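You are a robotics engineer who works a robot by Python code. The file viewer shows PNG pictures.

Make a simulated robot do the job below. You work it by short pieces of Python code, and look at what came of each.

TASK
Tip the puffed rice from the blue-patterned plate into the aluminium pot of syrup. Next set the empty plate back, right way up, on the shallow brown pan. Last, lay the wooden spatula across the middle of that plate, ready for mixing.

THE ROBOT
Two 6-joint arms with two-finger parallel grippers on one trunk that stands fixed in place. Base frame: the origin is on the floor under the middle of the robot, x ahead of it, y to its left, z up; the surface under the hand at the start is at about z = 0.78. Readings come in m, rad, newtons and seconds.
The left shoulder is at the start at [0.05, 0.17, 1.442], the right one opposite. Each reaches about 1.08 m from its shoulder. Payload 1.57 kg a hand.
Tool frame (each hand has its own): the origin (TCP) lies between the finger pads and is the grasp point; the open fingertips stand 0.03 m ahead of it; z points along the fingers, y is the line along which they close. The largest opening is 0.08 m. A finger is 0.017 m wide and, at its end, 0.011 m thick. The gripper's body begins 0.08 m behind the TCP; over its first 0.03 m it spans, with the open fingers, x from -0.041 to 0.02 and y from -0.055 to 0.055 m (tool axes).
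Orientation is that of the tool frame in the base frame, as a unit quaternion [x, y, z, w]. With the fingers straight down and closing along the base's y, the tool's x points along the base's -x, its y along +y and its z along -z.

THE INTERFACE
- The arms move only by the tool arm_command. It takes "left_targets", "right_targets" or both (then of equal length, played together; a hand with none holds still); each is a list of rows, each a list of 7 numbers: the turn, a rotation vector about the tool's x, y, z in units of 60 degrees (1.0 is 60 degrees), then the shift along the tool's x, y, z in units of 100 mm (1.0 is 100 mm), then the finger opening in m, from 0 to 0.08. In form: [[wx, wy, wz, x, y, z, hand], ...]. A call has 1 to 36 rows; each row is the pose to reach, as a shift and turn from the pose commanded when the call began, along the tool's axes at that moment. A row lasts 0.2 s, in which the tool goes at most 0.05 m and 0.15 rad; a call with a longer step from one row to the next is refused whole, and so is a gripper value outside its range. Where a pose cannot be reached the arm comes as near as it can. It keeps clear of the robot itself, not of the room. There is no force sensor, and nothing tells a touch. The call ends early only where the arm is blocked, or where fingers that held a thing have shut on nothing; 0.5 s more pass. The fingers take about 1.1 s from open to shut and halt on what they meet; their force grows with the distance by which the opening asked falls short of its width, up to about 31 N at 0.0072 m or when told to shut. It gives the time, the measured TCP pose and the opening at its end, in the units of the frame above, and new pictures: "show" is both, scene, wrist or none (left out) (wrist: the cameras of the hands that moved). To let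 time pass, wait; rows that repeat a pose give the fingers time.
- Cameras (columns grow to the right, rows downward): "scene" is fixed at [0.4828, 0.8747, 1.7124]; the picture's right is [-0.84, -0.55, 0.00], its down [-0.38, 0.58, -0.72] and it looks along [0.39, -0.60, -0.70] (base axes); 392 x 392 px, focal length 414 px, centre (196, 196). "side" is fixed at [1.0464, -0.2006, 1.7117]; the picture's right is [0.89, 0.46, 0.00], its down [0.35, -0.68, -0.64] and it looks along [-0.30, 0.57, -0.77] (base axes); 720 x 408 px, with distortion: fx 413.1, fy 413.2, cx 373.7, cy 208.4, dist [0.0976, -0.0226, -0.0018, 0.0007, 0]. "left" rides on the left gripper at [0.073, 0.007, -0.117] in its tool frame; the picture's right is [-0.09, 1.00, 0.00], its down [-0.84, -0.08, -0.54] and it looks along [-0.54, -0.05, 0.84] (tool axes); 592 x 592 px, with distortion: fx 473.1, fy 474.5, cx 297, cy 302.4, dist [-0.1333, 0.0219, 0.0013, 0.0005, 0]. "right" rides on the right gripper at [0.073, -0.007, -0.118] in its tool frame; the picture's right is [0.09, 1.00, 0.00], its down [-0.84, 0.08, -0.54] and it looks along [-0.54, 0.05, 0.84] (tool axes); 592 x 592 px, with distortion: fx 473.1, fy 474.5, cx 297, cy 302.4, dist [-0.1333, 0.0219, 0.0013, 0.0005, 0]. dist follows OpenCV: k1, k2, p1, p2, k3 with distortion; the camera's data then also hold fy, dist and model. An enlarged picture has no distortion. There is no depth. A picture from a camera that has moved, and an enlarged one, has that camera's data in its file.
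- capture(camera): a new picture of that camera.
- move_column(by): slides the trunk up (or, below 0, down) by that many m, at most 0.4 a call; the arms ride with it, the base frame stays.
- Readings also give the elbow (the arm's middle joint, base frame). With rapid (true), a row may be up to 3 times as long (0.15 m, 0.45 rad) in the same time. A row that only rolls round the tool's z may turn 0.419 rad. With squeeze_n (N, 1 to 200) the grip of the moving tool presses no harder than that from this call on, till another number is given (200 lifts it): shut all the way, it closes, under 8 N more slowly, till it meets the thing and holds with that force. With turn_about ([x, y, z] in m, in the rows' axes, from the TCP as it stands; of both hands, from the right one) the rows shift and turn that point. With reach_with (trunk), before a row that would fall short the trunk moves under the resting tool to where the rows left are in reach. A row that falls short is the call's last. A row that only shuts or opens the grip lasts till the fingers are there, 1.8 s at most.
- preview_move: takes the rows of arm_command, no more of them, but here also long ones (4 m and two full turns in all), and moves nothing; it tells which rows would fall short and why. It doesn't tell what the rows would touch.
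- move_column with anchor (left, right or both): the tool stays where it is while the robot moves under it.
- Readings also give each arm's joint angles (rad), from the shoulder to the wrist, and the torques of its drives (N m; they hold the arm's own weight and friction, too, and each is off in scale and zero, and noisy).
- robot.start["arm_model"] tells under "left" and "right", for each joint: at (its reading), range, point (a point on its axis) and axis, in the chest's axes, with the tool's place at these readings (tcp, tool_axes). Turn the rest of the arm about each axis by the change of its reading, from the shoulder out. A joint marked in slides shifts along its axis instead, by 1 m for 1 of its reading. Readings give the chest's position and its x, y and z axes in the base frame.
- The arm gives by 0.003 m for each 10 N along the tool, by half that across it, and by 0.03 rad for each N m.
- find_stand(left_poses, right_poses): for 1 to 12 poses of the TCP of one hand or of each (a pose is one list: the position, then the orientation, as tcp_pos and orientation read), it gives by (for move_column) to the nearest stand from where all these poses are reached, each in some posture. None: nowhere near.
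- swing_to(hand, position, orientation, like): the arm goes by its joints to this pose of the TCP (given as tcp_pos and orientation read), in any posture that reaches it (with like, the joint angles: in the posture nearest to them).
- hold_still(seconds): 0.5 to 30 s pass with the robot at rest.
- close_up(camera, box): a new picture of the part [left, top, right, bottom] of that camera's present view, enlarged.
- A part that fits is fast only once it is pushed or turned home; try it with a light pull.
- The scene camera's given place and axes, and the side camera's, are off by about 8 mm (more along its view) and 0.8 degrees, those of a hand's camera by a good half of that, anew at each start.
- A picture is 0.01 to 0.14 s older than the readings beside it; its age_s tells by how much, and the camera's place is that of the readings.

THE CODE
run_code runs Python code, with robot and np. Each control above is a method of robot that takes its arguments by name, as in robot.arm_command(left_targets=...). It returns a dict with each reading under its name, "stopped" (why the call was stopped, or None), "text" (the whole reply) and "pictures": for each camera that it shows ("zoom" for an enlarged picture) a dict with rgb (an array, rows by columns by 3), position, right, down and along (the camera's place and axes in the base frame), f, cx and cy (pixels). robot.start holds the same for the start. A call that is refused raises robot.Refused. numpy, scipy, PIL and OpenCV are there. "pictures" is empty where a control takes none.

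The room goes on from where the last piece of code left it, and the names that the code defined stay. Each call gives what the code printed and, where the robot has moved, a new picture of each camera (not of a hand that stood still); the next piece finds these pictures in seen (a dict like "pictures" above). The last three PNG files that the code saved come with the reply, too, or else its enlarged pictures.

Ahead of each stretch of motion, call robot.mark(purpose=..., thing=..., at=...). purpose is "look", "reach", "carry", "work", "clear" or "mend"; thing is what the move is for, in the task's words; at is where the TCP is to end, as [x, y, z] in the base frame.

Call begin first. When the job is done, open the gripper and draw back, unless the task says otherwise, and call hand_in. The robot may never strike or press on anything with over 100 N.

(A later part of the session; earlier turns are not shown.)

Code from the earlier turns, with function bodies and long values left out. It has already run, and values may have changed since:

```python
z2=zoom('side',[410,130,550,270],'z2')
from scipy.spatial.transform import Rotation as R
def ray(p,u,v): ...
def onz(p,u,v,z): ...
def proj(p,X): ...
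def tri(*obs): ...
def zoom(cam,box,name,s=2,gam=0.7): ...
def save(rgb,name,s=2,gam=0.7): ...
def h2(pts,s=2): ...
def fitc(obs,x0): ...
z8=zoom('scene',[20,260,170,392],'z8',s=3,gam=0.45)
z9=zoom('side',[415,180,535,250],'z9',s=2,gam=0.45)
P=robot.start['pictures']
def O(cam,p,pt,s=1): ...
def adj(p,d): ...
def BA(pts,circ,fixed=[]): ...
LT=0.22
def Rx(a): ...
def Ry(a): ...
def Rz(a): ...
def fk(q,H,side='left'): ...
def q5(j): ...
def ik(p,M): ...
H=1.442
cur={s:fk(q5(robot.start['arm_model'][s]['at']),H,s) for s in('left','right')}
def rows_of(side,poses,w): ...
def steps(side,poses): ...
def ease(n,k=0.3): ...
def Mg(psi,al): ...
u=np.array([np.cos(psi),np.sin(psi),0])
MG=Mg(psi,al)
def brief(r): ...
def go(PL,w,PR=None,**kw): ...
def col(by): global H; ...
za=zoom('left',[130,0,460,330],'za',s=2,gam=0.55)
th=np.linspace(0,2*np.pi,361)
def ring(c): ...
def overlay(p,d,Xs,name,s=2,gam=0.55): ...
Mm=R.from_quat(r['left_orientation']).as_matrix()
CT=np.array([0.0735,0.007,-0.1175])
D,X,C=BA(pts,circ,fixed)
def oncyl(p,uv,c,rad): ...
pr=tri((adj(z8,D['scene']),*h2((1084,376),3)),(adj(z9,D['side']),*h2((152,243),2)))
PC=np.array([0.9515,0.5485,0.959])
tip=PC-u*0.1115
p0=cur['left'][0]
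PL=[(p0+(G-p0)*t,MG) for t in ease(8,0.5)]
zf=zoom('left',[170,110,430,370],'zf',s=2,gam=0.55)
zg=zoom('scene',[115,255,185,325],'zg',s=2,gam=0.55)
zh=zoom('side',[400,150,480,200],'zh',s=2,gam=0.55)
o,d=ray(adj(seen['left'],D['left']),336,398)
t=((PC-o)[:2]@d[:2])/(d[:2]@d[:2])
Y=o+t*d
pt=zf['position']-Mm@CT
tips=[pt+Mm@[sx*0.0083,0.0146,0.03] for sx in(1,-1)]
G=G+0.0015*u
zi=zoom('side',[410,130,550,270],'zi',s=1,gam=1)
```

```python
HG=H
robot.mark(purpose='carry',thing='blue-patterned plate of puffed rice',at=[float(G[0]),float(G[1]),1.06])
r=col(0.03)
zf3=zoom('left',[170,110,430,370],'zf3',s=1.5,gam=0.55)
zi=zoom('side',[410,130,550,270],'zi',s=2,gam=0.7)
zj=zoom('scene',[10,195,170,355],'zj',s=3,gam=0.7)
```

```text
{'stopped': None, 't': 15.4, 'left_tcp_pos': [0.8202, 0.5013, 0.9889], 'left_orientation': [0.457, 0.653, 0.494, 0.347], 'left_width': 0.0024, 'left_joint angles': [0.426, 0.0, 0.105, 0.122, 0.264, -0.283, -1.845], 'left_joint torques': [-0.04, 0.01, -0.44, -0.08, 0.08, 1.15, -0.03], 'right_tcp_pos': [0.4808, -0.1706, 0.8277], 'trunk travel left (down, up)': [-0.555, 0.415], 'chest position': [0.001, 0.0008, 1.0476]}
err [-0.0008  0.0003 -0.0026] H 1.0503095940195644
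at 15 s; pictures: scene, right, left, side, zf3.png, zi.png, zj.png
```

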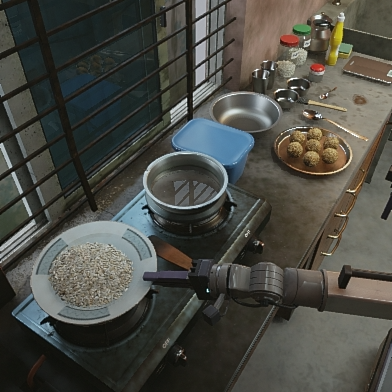

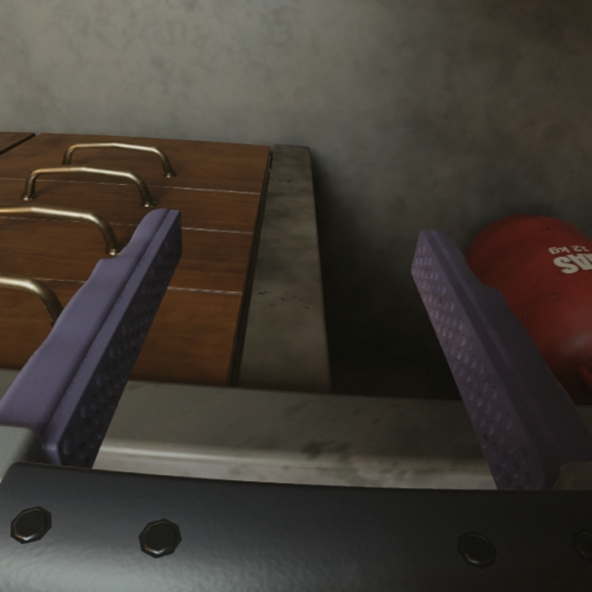

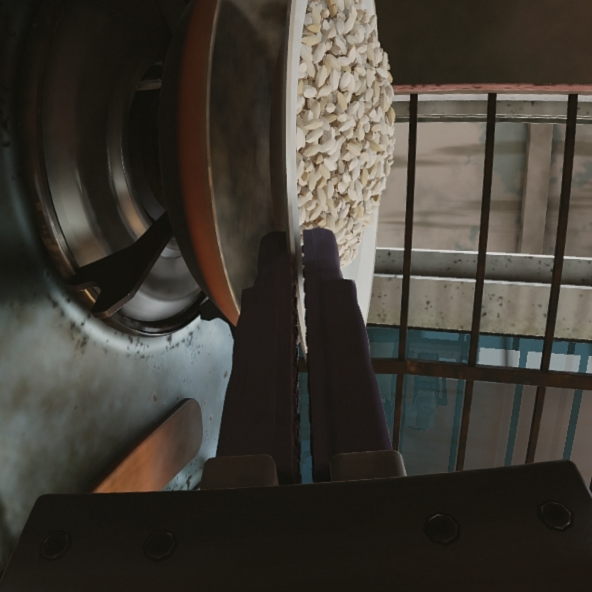

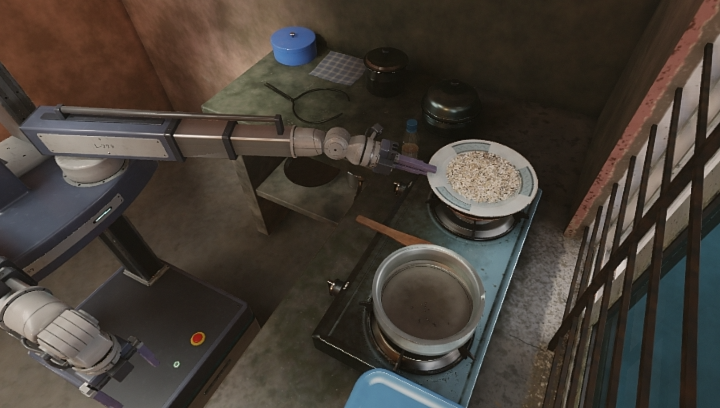

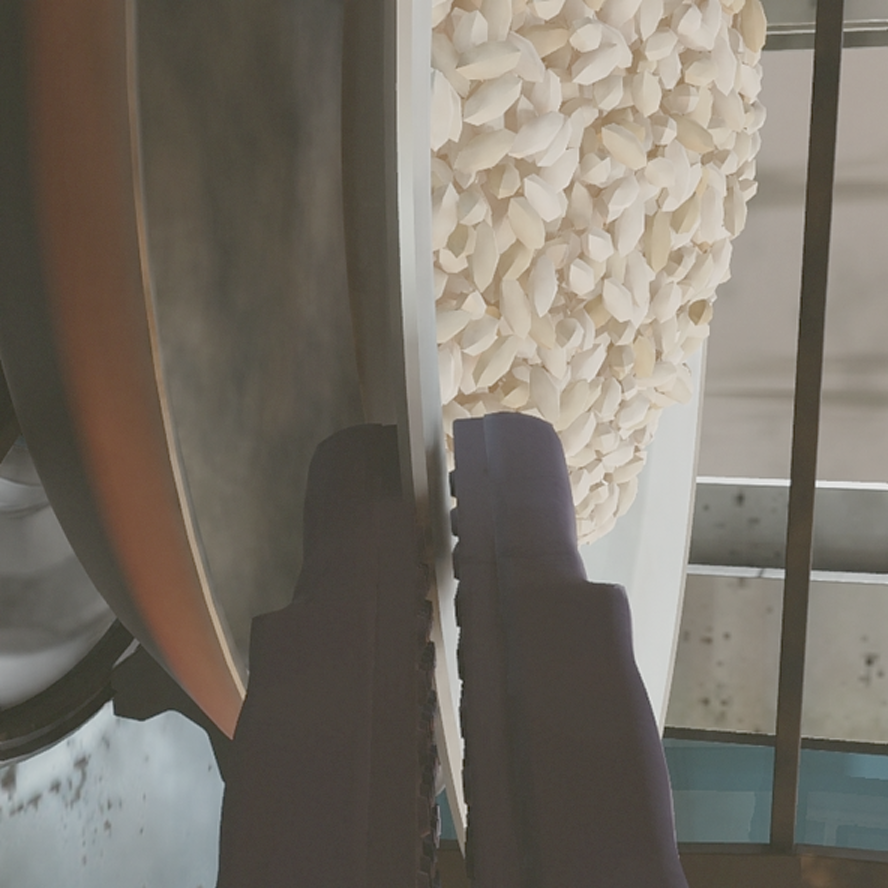

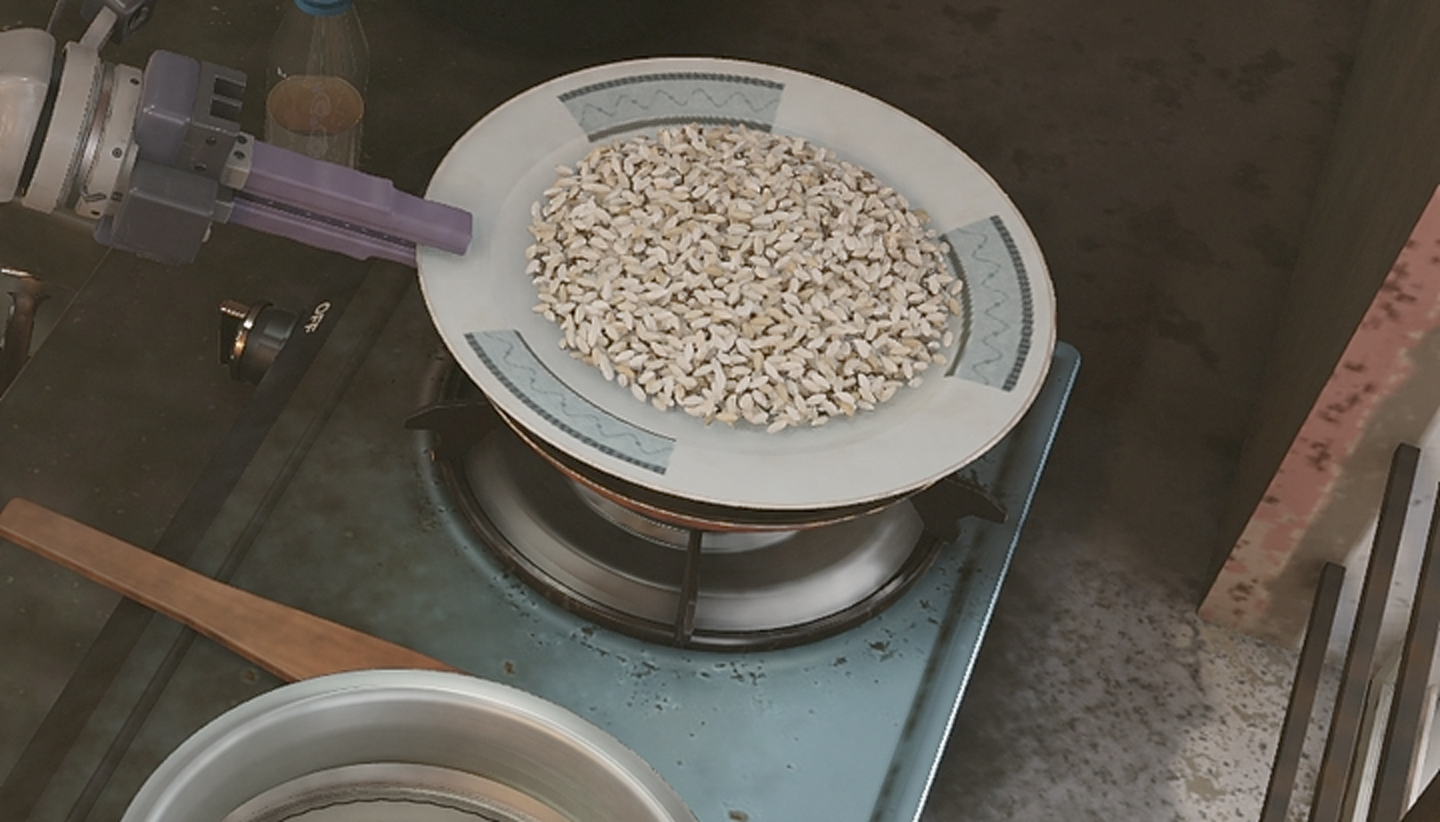

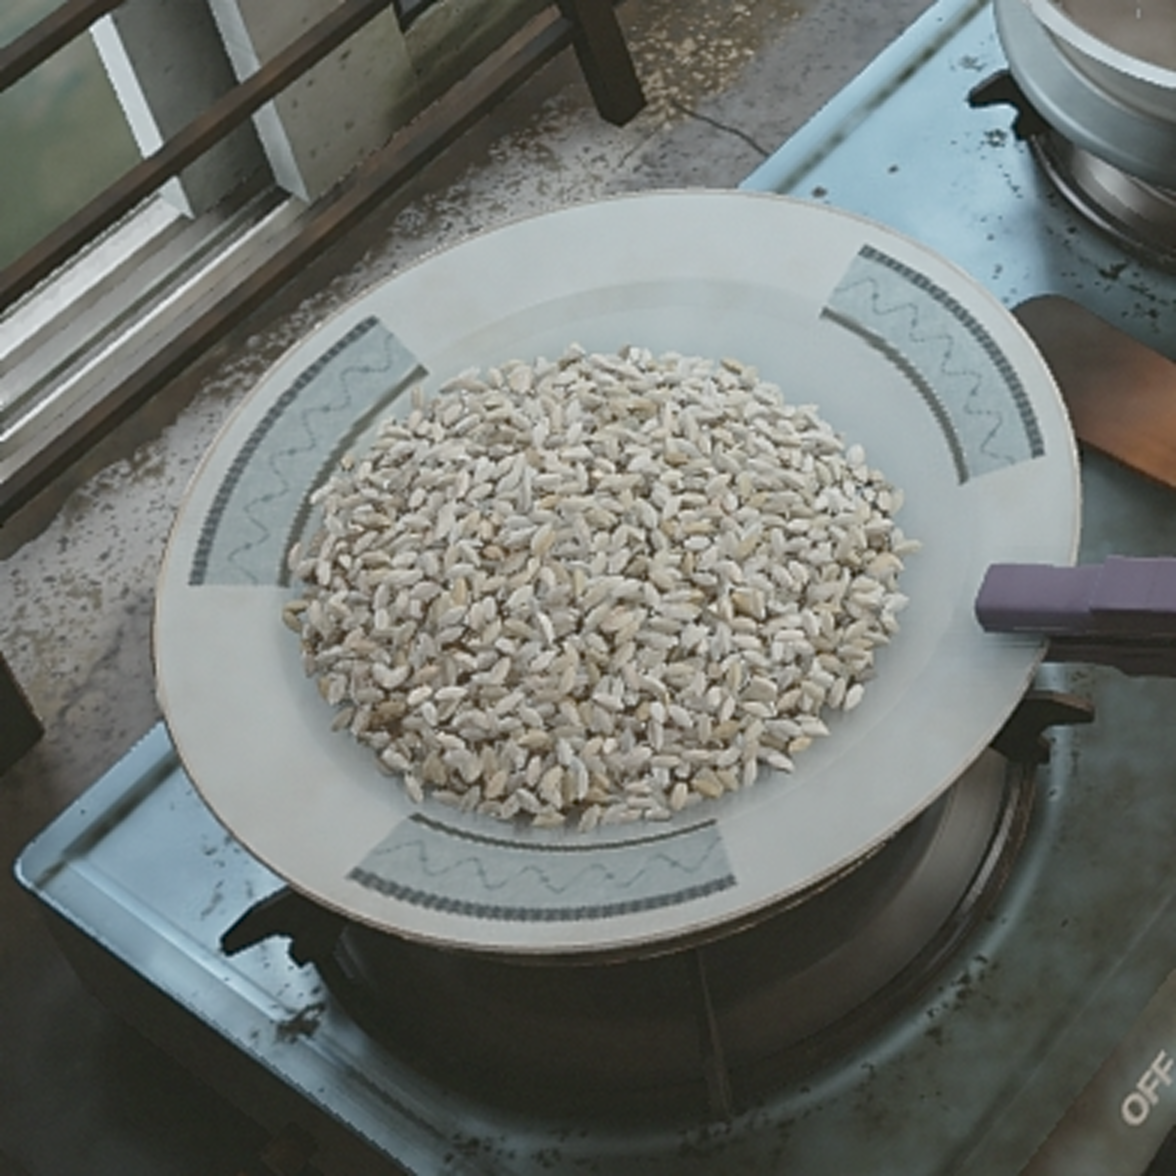

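```python
v=np.array([-u[1],u[0],0]);F0=np.stack([u,v,[0,0,1]],1)
Pt=MG.T@(PC-G);Ft=MG.T@F0
POT=np.array([0.955,0.208,0.974])
def pour_pose(thd,s,Hh):
    Q=R.from_rotvec(u*np.radians(thd)).as_matrix();M=Q@MG
    lip=M@Pt-0.1295*(Q@v)
    p=POT+s*v-lip;p[2]=Hh+LT*M[2,2]
    return p,M
prof=[(r_,np.interp(r_,[0,.07,.096,.13],[-.03,-.03,-.012,-.002])) for r_ in np.linspace(0.03,.13,21)]
pl=np.array([[a*np.cos(t),a*np.sin(t),b] for a,b in prof for t in th[::3]])
from scipy.spatial import cKDTree
potT=cKDTree(np.concatenate([ring([*POT,.111]),ring([*POT,.103]),ring([*POT[:2],POT[2]-.012,.096])]))
def clear(p,M): return potT.query(p+(M@(Pt[:,None]+Ft@pl.T)).T)[0].min()
for Hh in (1.112,1.12):
  for t in (0,15,25,35,45,55,65,75):
    p,M=pour_pose(t,0.025,Hh)
    print(Hh,t,p,'lip',p+M@(Pt+Ft@[0,-.1295,0]),'clr %.3f'%clear(p,M),ik(p,M)[0])
# window grille
print(tri((adj(P['scene'],D['scene']),95,209),(adj(P['side'],D['side']),550,347)))
```

```text
1.112 0 [0.7716 0.3057 1.0532] lip [0.9464 0.2315 1.0507] clr 0.047 [ 0.1203  0.1262 -0.6854 -0.3524 -0.8541]
1.112 15 [0.7734 0.3009 1.0552] lip [0.9464 0.2315 1.0193] clr 0.033 [ 0.0831  0.1312 -0.892  -0.4237 -0.9053]
1.112 25 [0.7761 0.2933 1.0587] lip [0.9464 0.2315 1.0017] clr 0.028 [ 0.0512  0.1361 -1.016  -0.4777 -0.9538]
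1.112 35 [0.7801 0.2823 1.0638] lip [0.9464 0.2315 0.9875] clr 0.026 [ 0.015   0.1425 -1.1273 -0.5354 -1.0163]
1.112 45 [0.7852 0.2684 1.0704] lip [0.9464 0.2315 0.9771] clr 0.024 [-0.024   0.1504 -1.2266 -0.5944 -1.0926]
1.112 55 [0.7912 0.2518 1.0783] lip [0.9464 0.2315 0.9708] clr 0.022 [-0.0642  0.1596 -1.3156 -0.6525 -1.1816]
1.112 65 [0.798  0.2333 1.0872] lip [0.9464 0.2315 0.9687] clr 0.023 [-0.1042  0.1701 -1.3961 -0.7071 -1.2819]
1.112 75 [0.8053 0.2132 1.0968] lip [0.9464 0.2315 0.971 ] clr 0.028 [-0.1427  0.1814 -1.4698 -0.756  -1.3917]
1.12 0 [0.7716 0.3057 1.0612] lip [0.9464 0.2315 1.0587] clr 0.055 [ 0.1203  0.1262 -0.6854 -0.3524 -0.8541]
1.12 15 [0.7734 0.3009 1.0632] lip [0.9464 0.2315 1.0273] clr 0.041 [ 0.0831  0.1312 -0.892  -0.4237 -0.9053]
1.12 25 [0.7761 0.2933 1.0667] lip [0.9464 0.2315 1.0097] clr 0.035 [ 0.0512  0.1361 -1.016  -0.4777 -0.9538]
1.12 35 [0.7801 0.2823 1.0718] lip [0.9464 0.2315 0.9955] clr 0.033 [ 0.015   0.1425 -1.1273 -0.5354 -1.0163]
1.12 45 [0.7852 0.2684 1.0784] lip [0.9464 0.2315 0.9851] clr 0.031 [-0.024   0.1504 -1.2266 -0.5944 -1.0926]
1.12 55 [0.7912 0.2518 1.0863] lip [0.9464 0.2315 0.9788] clr 0.029 [-0.0642  0.1596 -1.3156 -0.6525 -1.1816]
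1.12 65 [0.798  0.2333 1.0952] lip [0.9464 0.2315 0.9767] clr 0.030 [-0.1042  0.1701 -1.3961 -0.7071 -1.2819]
1.12 75 [0.8053 0.2132 1.1048] lip [0.9464 0.2315 0.979 ] clr 0.034 [-0.1427  0.1814 -1.4698 -0.756  -1.3917]
(array([1.2253, 0.3057, 0.7851]), [np.float64(0.00047417767608321025), np.float64(0.000474177676083236)])
at 15 s; pictures: none, as the robot has not moved
```

```python
pe,Me=pour_pose(20,0.025,1.107)
robot.mark(purpose='carry',thing='blue-patterned plate of puffed rice',at=pe.tolist())
r=col(1.107-H)
p0=cur['left'][0].copy();pA=pour_pose(0,0.025,H)[0]
n=20;e=np.concatenate([ease(16,0.5),np.ones(4)]);et=np.concatenate([np.zeros(8),ease(12,0.4)])
PL=[]
for a,b in zip(e,et):
    p,M=pour_pose(20*b,0.025,H);PL.append((p+(1-a)*(p0-pA),M))
print(steps('left',PL),min(clear(*x) for x in PL))
t=robot.preview_move(left_targets=rows_of('left',PL,0.0))['text'];print(t)
if 'every row' in t:
    r=go(PL,0.0)
    zi=zoom('side',[350,170,550,370],'zi',s=2,gam=0.7)
    zj=zoom('scene',[80,100,250,270],'zj',s=2.5,gam=0.7)
```

```text
{'stopped': None, 't': 16.7, 'left_tcp_pos': [0.8192, 0.5006, 1.0456], 'left_orientation': [0.457, 0.653, 0.494, 0.347], 'left_width': 0.0024, 'left_joint angles': [0.426, 0.0, 0.105, 0.122, 0.262, -0.283, -1.843], 'left_joint torques': [-0.11, 0.03, -0.49, -0.02, 0.11, 1.18, -0.08], 'right_tcp_pos': [0.4811, -0.1701, 0.8868], 'trunk travel left (down, up)': [-0.612, 0.358], 'chest position': [0.0016, 0.0009, 1.1063]}
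err [-0.0018 -0.0004 -0.0026] H 1.107
(np.float64(0.019667069221461234), 0.04087226069083572) 0.02519301208479627
every row is in reach
{'stopped': None, 't': 20.8, 'left_tcp_pos': [0.7739, 0.2964, 1.0491], 'left_orientation': [0.536, 0.584, 0.565, 0.229], 'left_width': 0.0024, 'left_joint angles': [0.066, 0.0, 0.058, 0.075, -0.949, -0.454, -0.93], 'left_joint torques': [-0.23, 0.0, 0.28, 0.24, -0.5, 0.58, -0.06], 'right_tcp_pos': [0.4814, -0.1702, 0.8868], 'trunk travel left (down, up)': [-0.612, 0.358], 'chest position': [0.0015, 0.0004, 1.1063]}
err [-0.0007 -0.0011 -0.0027] [-0.0057  0.0037  0.0004]
at 21 s; pictures: scene, right, left, side, zi.png, zj.png
```

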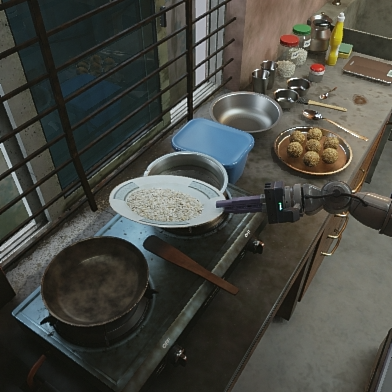

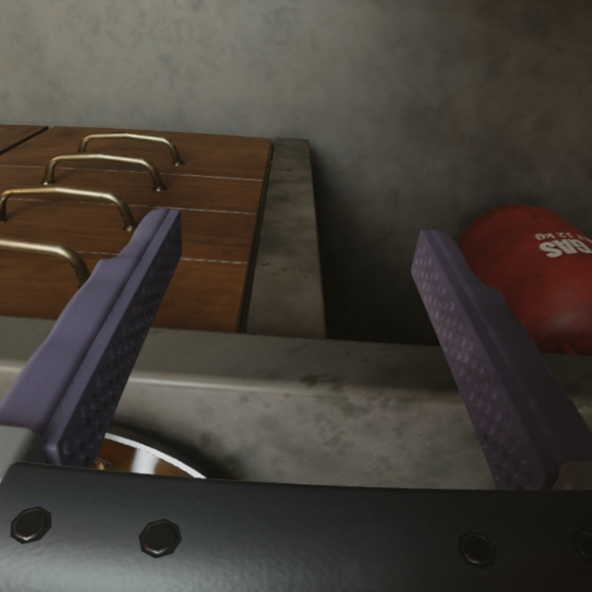

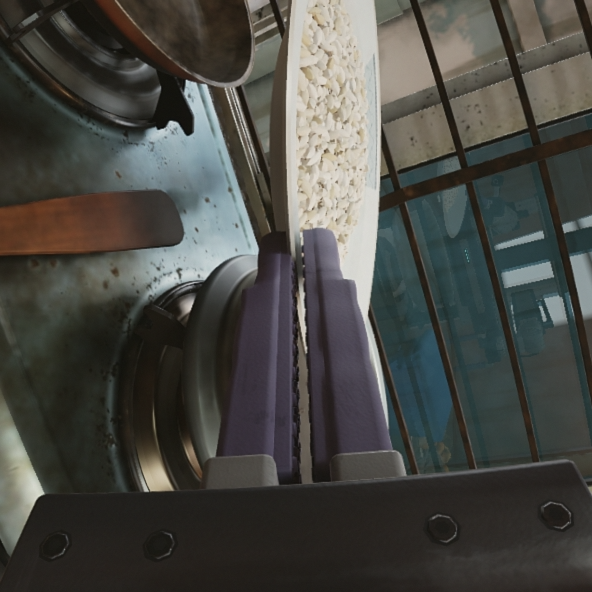

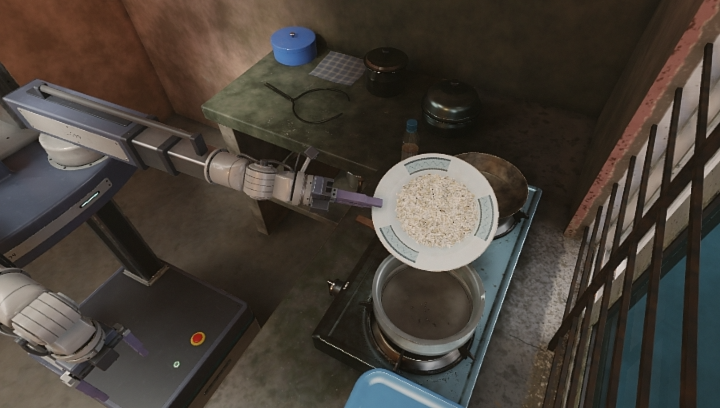

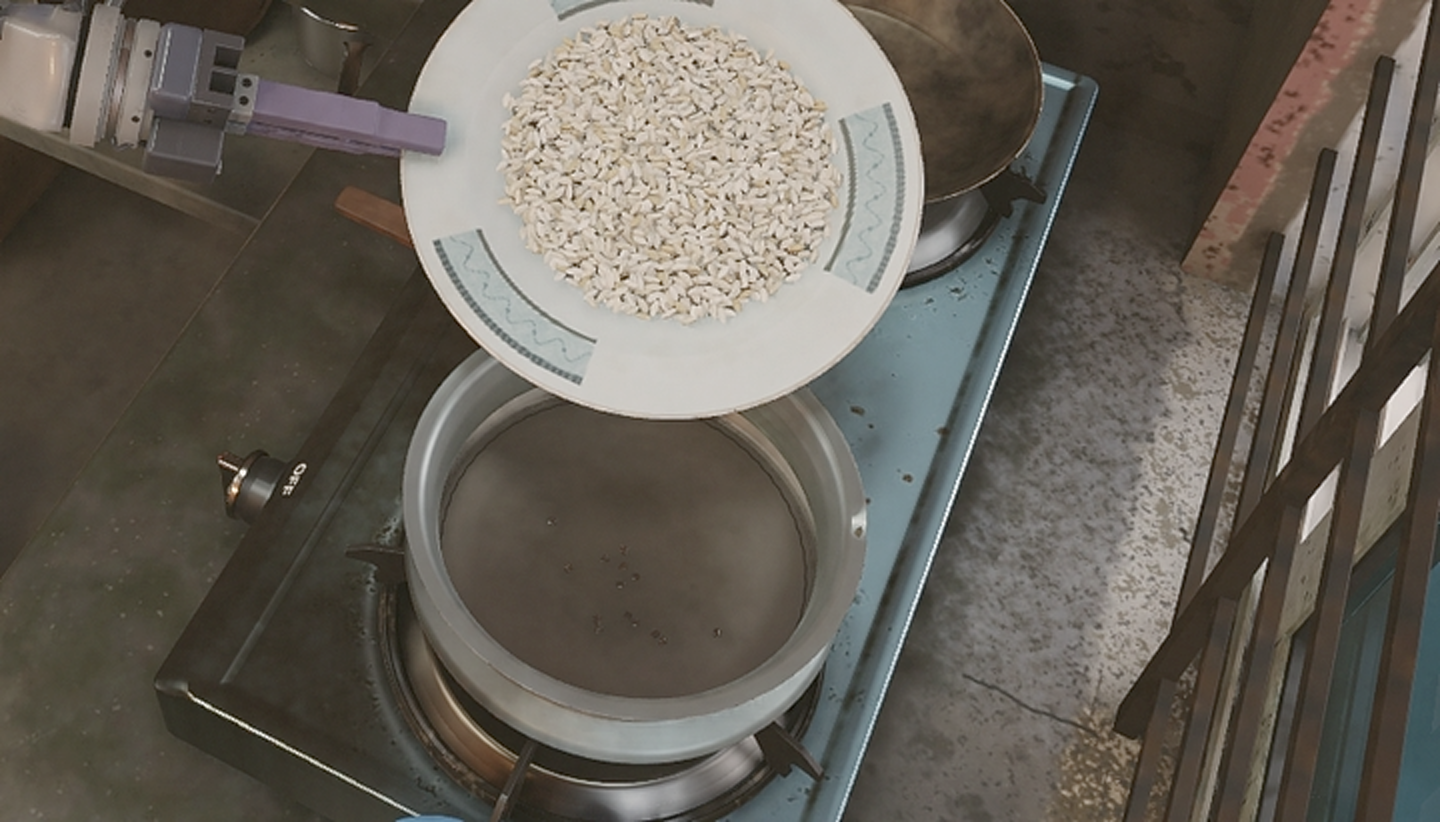

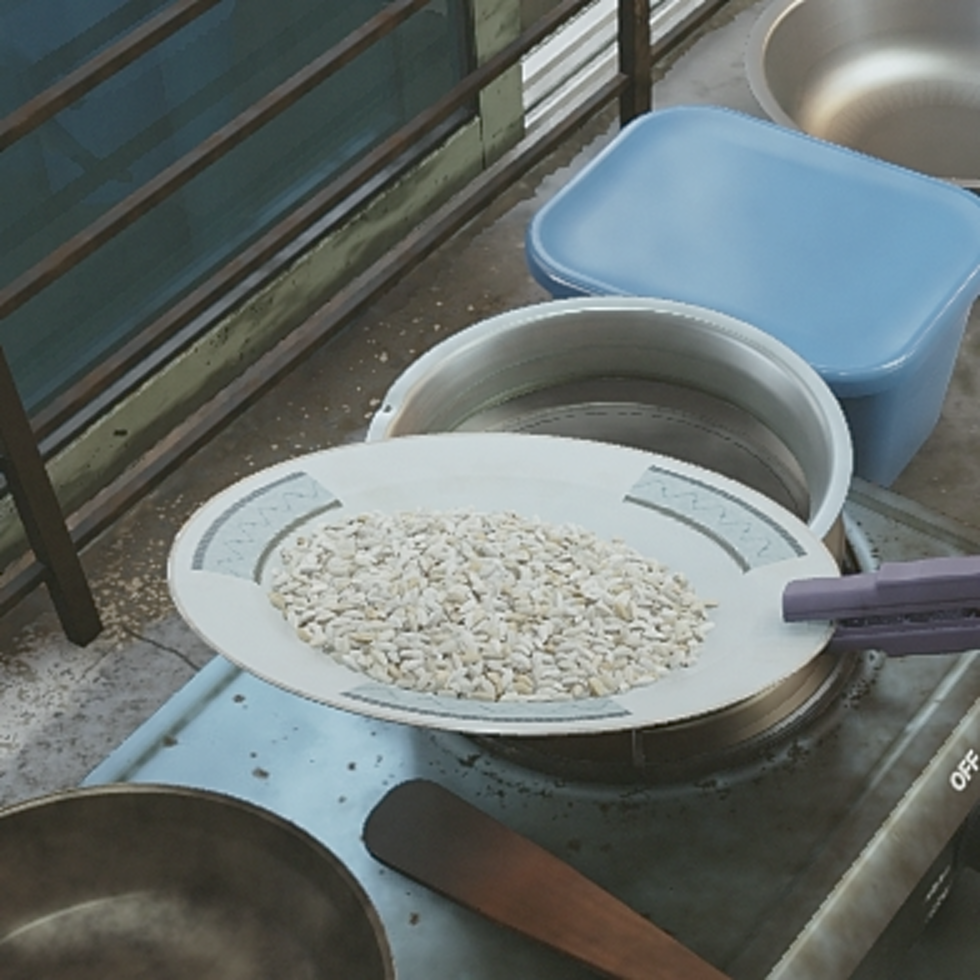

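```python
def plate_ring(p,M): return p+(M@(Pt[:,None]+Ft@ring([0,0,0,.1295])[::3].T)).T
p,M=cur['left'];lip=p+M@(Pt+Ft@[0,-.1295,0])
drop=[lip+[0,0,-k] for k in np.linspace(0,lip[2]-0.974,10)]
overlay(zi,D['side'],[plate_ring(p,M),ring([*POT,.1105])[::3],drop,[POT]],'zi',2,0.8)
overlay(zj,D['scene'],[plate_ring(p,M),ring([*POT,.1105])[::3],drop,[POT]],'zj',2.5,0.8)
zk=zoom('scene',[20,210,180,370],'zk',s=2.5,gam=0.55)
overlay(zk,D['scene'],[ring([*PC[:2],0.951,.108])[::3]],'zk',2.5,0.55)
L3=seen['left']
```

```text
at 21 s; pictures: zi.png, zj.png, zk.png
```

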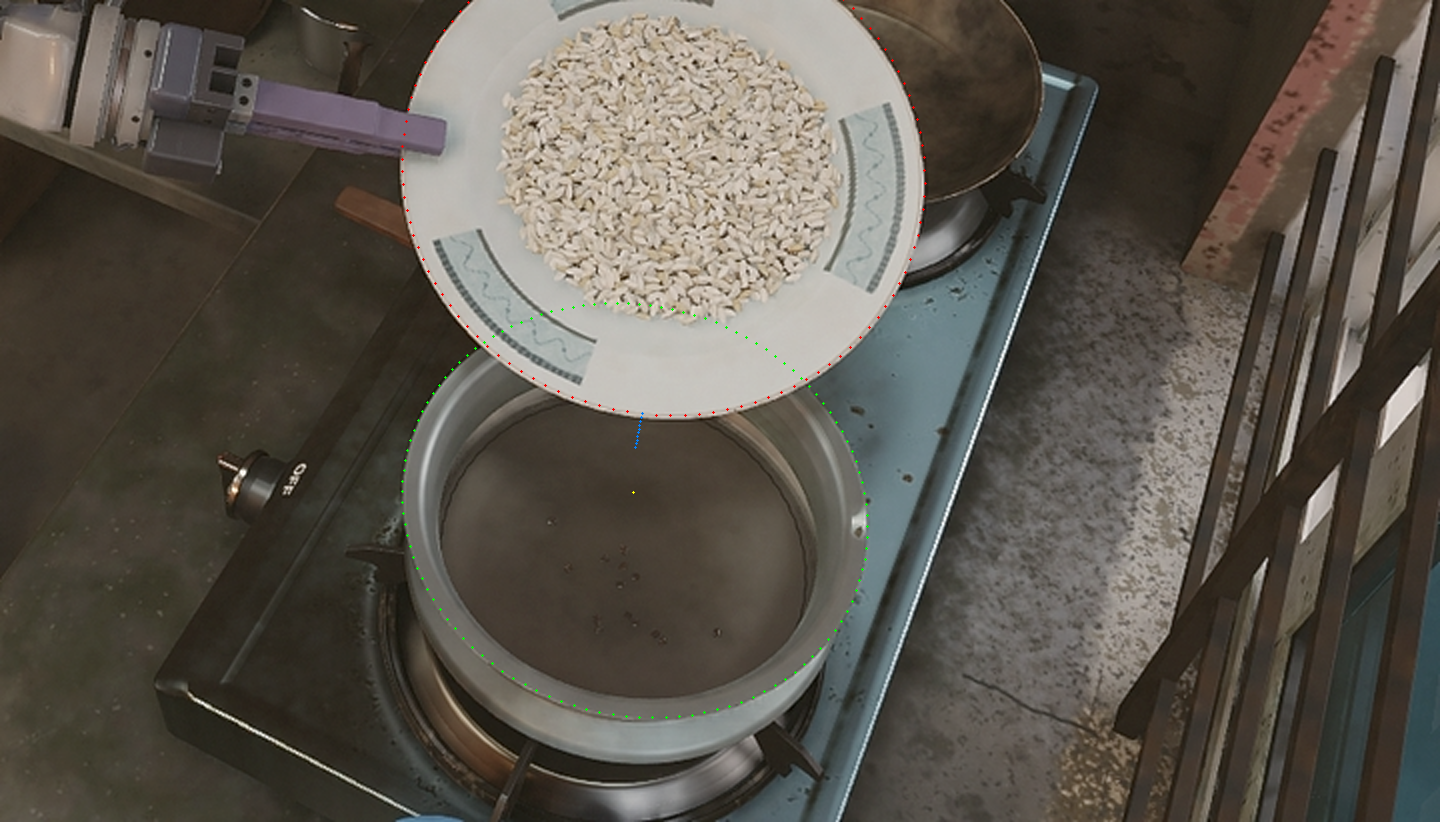

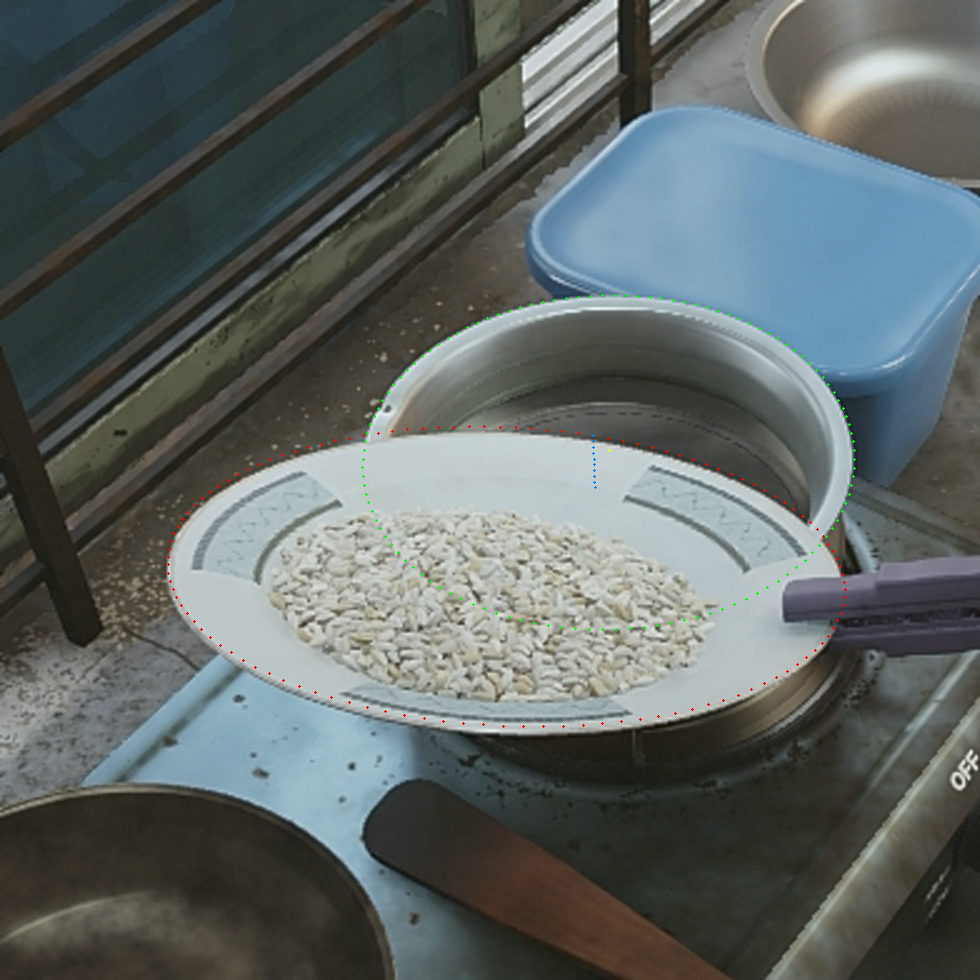

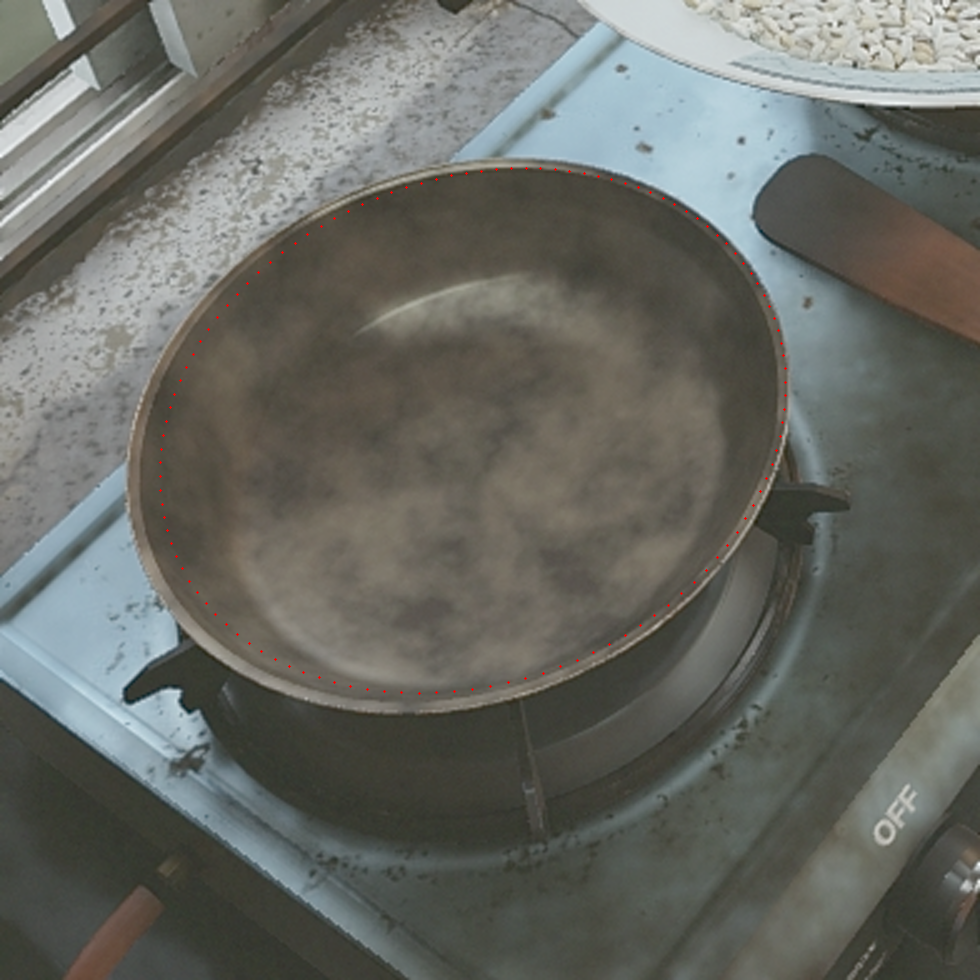

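```python
def tilt(a,b,n,s0=0.025,s1=0.025,k=0.15):
    PL=[pour_pose(a+(b-a)*t,s0+(s1-s0)*t,H) for t in ease(n,k)]
    print(steps('left',PL),min(clear(*x) for x in PL))
    robot.mark(purpose='work',thing='tip the puffed rice into the aluminium pot',at=PL[-1][0].tolist())
    return go(PL,0.0)
r=tilt(20,42,16)
zi=zoom('side',[340,170,540,370],'zi',s=2,gam=0.8)
zj=zoom('scene',[90,100,260,270],'zj',s=2.5,gam=0.8)
```

```text
(np.float64(0.002473433951478277), 0.02684029891005436) 0.02018307909929564
{'stopped': None, 't': 25.1, 'left_tcp_pos': [0.7834, 0.2742, 1.0623], 'left_orientation': [0.603, 0.486, 0.626, 0.092], 'left_width': 0.0024, 'left_joint angles': [-0.012, 0.0, 0.065, 0.082, -1.196, -0.578, -1.065], 'left_joint torques': [0.15, -0.01, -0.43, -0.15, -0.66, 0.45, -0.02], 'right_tcp_pos': [0.4814, -0.1703, 0.8868], 'trunk travel left (down, up)': [-0.612, 0.358], 'chest position': [0.0015, 0.0004, 1.1063]}
err [-0.0002  0.0014 -0.001 ] [-0.0046 -0.0017  0.0009]
at 26 s; pictures: scene, left, side, zi.png, zj.png
```

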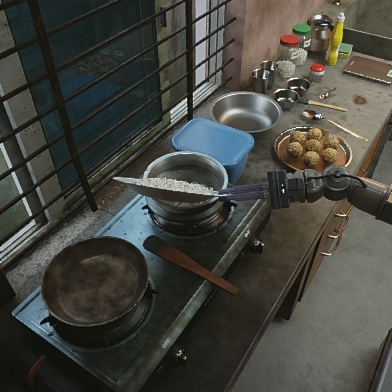

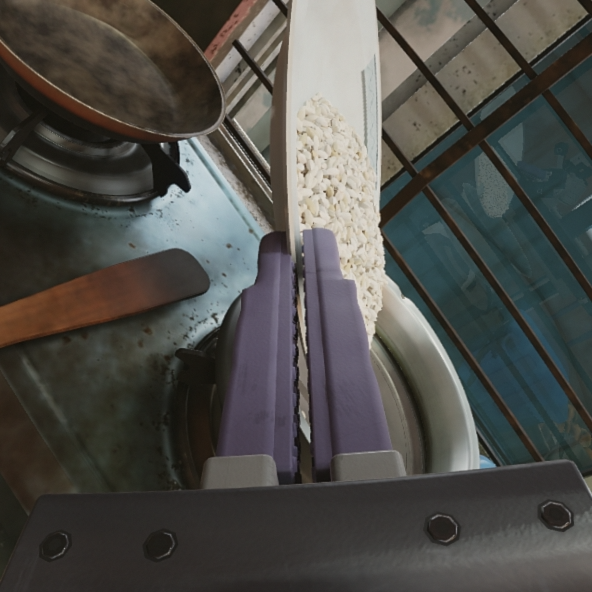

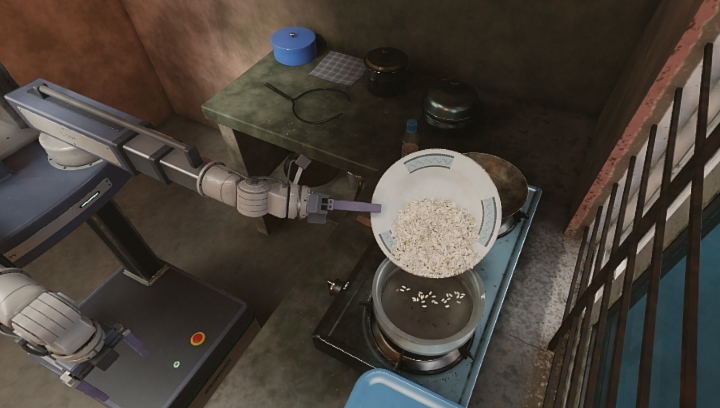

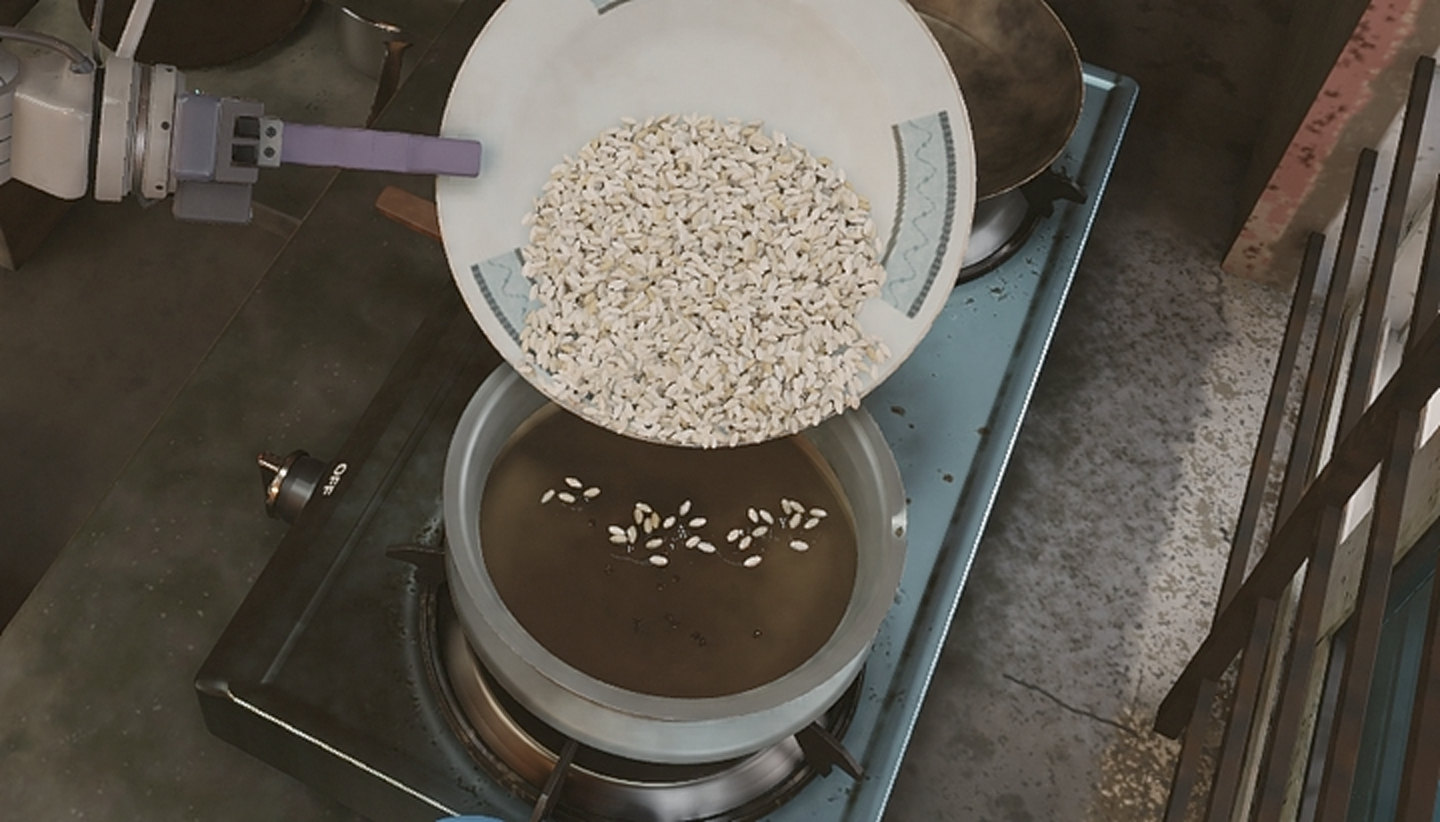

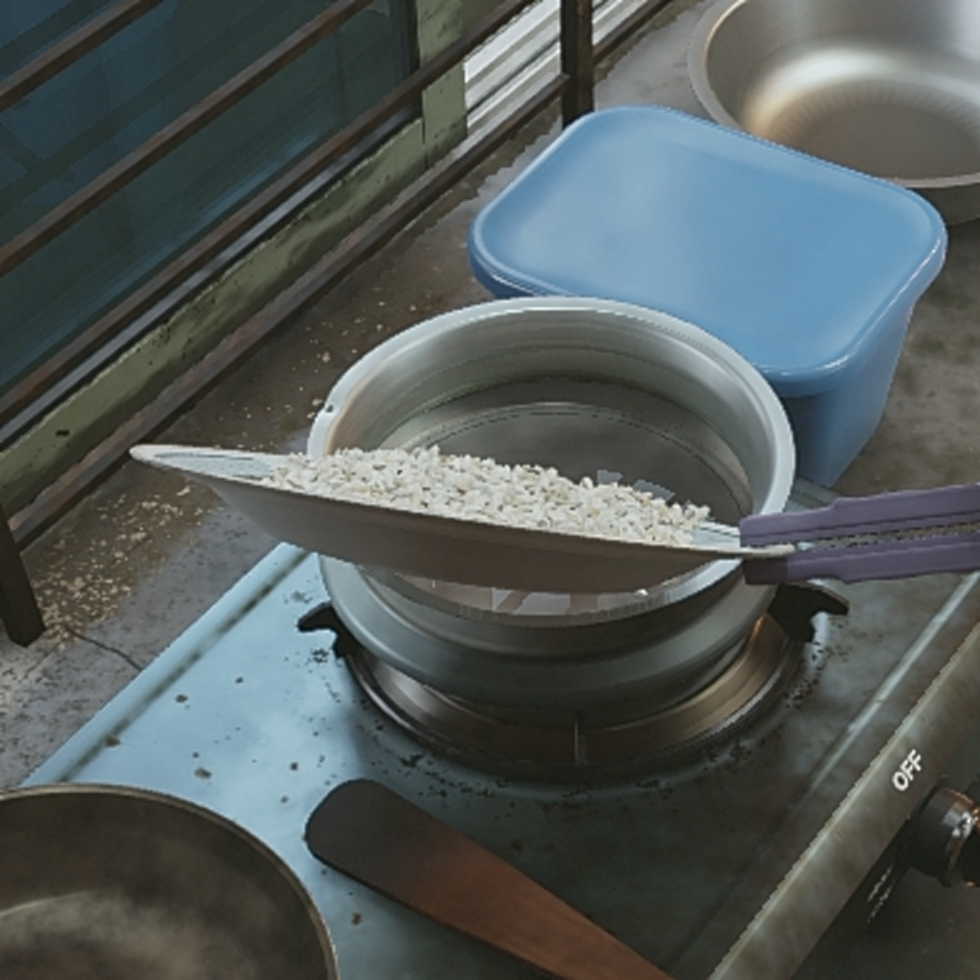

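```python
p,M=cur['left'];Fc=M@Ft;cc=p+M@Pt
for q in [(520,360),(524,240),(888,355),(885,275),(860,403)]:
    o,d=ray(adj(zi,D['side']),*h2(q));t=((cc-o)@Fc[:,2])/(d@Fc[:,2]);Y=o+t*d
    print(q,Fc.T@(Y-cc),F0.T@(Y-POT))
for q in [(547,495),(658,560),(818,513)]:
    print(F0.T@(onz(adj(zi,D['side']),*h2(q),0.92)-POT))
for s in (0,-0.015,-0.025):
    print(s,[round(clear(*pour_pose(t,s,H)),3) for t in (42,50,60,70,80)])
```

```text
(520, 360) [-0.0794 -0.0956  0.    ] [-0.0794  0.0502  0.0235]
(524, 240) [-0.083  -0.0366 -0.    ] [-0.083   0.094   0.0629]
(888, 355) [ 0.0966 -0.0743  0.    ] [0.0966 0.066  0.0377]
(885, 275) [ 0.0913 -0.0361 -0.    ] [0.0913 0.0944 0.0633]
(860, 403) [ 0.0858 -0.0989 -0.    ] [0.0858 0.0478 0.0213]
[-0.0603  0.0209 -0.054 ]
[-0.002  -0.0084 -0.054 ]
[ 0.0775  0.0281 -0.054 ]
0 [np.float64(0.025), np.float64(0.023), np.float64(0.023), np.float64(0.025), np.float64(0.031)]
-0.015 [np.float64(0.026), np.float64(0.024), np.float64(0.024), np.float64(0.026), np.float64(0.031)]
-0.025 [np.float64(0.027), np.float64(0.024), np.float64(0.024), np.float64(0.026), np.float64(0.03)]
at 26 s; pictures: none, as the robot has not moved
```

```python
_pp=pour_pose
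def pour2(t,s,du):
    p,M=_pp(t,s,H);return p+du*u,M
ea=np.concatenate([ease(9,0.5),np.ones(13)]);eb=np.concatenate([np.zeros(7),ease(15,0.15)])
PL=[pour2(42+10*b,0.025-0.053*a,-0.006*a) for a,b in zip(ea,eb)]
print(steps('left',PL),min(clear(*x) for x in PL))
robot.mark(purpose='work',thing='tip the puffed rice into the aluminium pot',at=PL[-1][0].tolist())
r=go(PL,0.0)
zi=zoom('side',[340,180,540,380],'zi',s=2,gam=0.8)
zj=zoom('scene',[90,100,260,270],'zj',s=2.5,gam=0.8)
```

```text
(np.float64(0.009262140515671565), 0.013009223325460742) 0.02040865578816264
{'stopped': None, 't': 30.5, 'left_tcp_pos': [0.8006, 0.2043, 1.0699], 'left_orientation': [0.628, 0.434, 0.645, 0.027], 'left_width': 0.0024, 'left_joint angles': [-0.141, 0.0, 0.079, 0.094, -1.319, -0.721, -1.117], 'left_joint torques': [-0.3, 0.0, 0.22, 0.27, -0.82, 0.18, -0.01], 'right_tcp_pos': [0.4814, -0.1704, 0.8868], 'trunk travel left (down, up)': [-0.612, 0.358], 'chest position': [0.0008, -0.0003, 1.106]}
err [-0.0012 -0.0009 -0.0009] [-0.0018  0.0007 -0.0011]
at 33 s; pictures: scene, left, side, zi.png, zj.png
```

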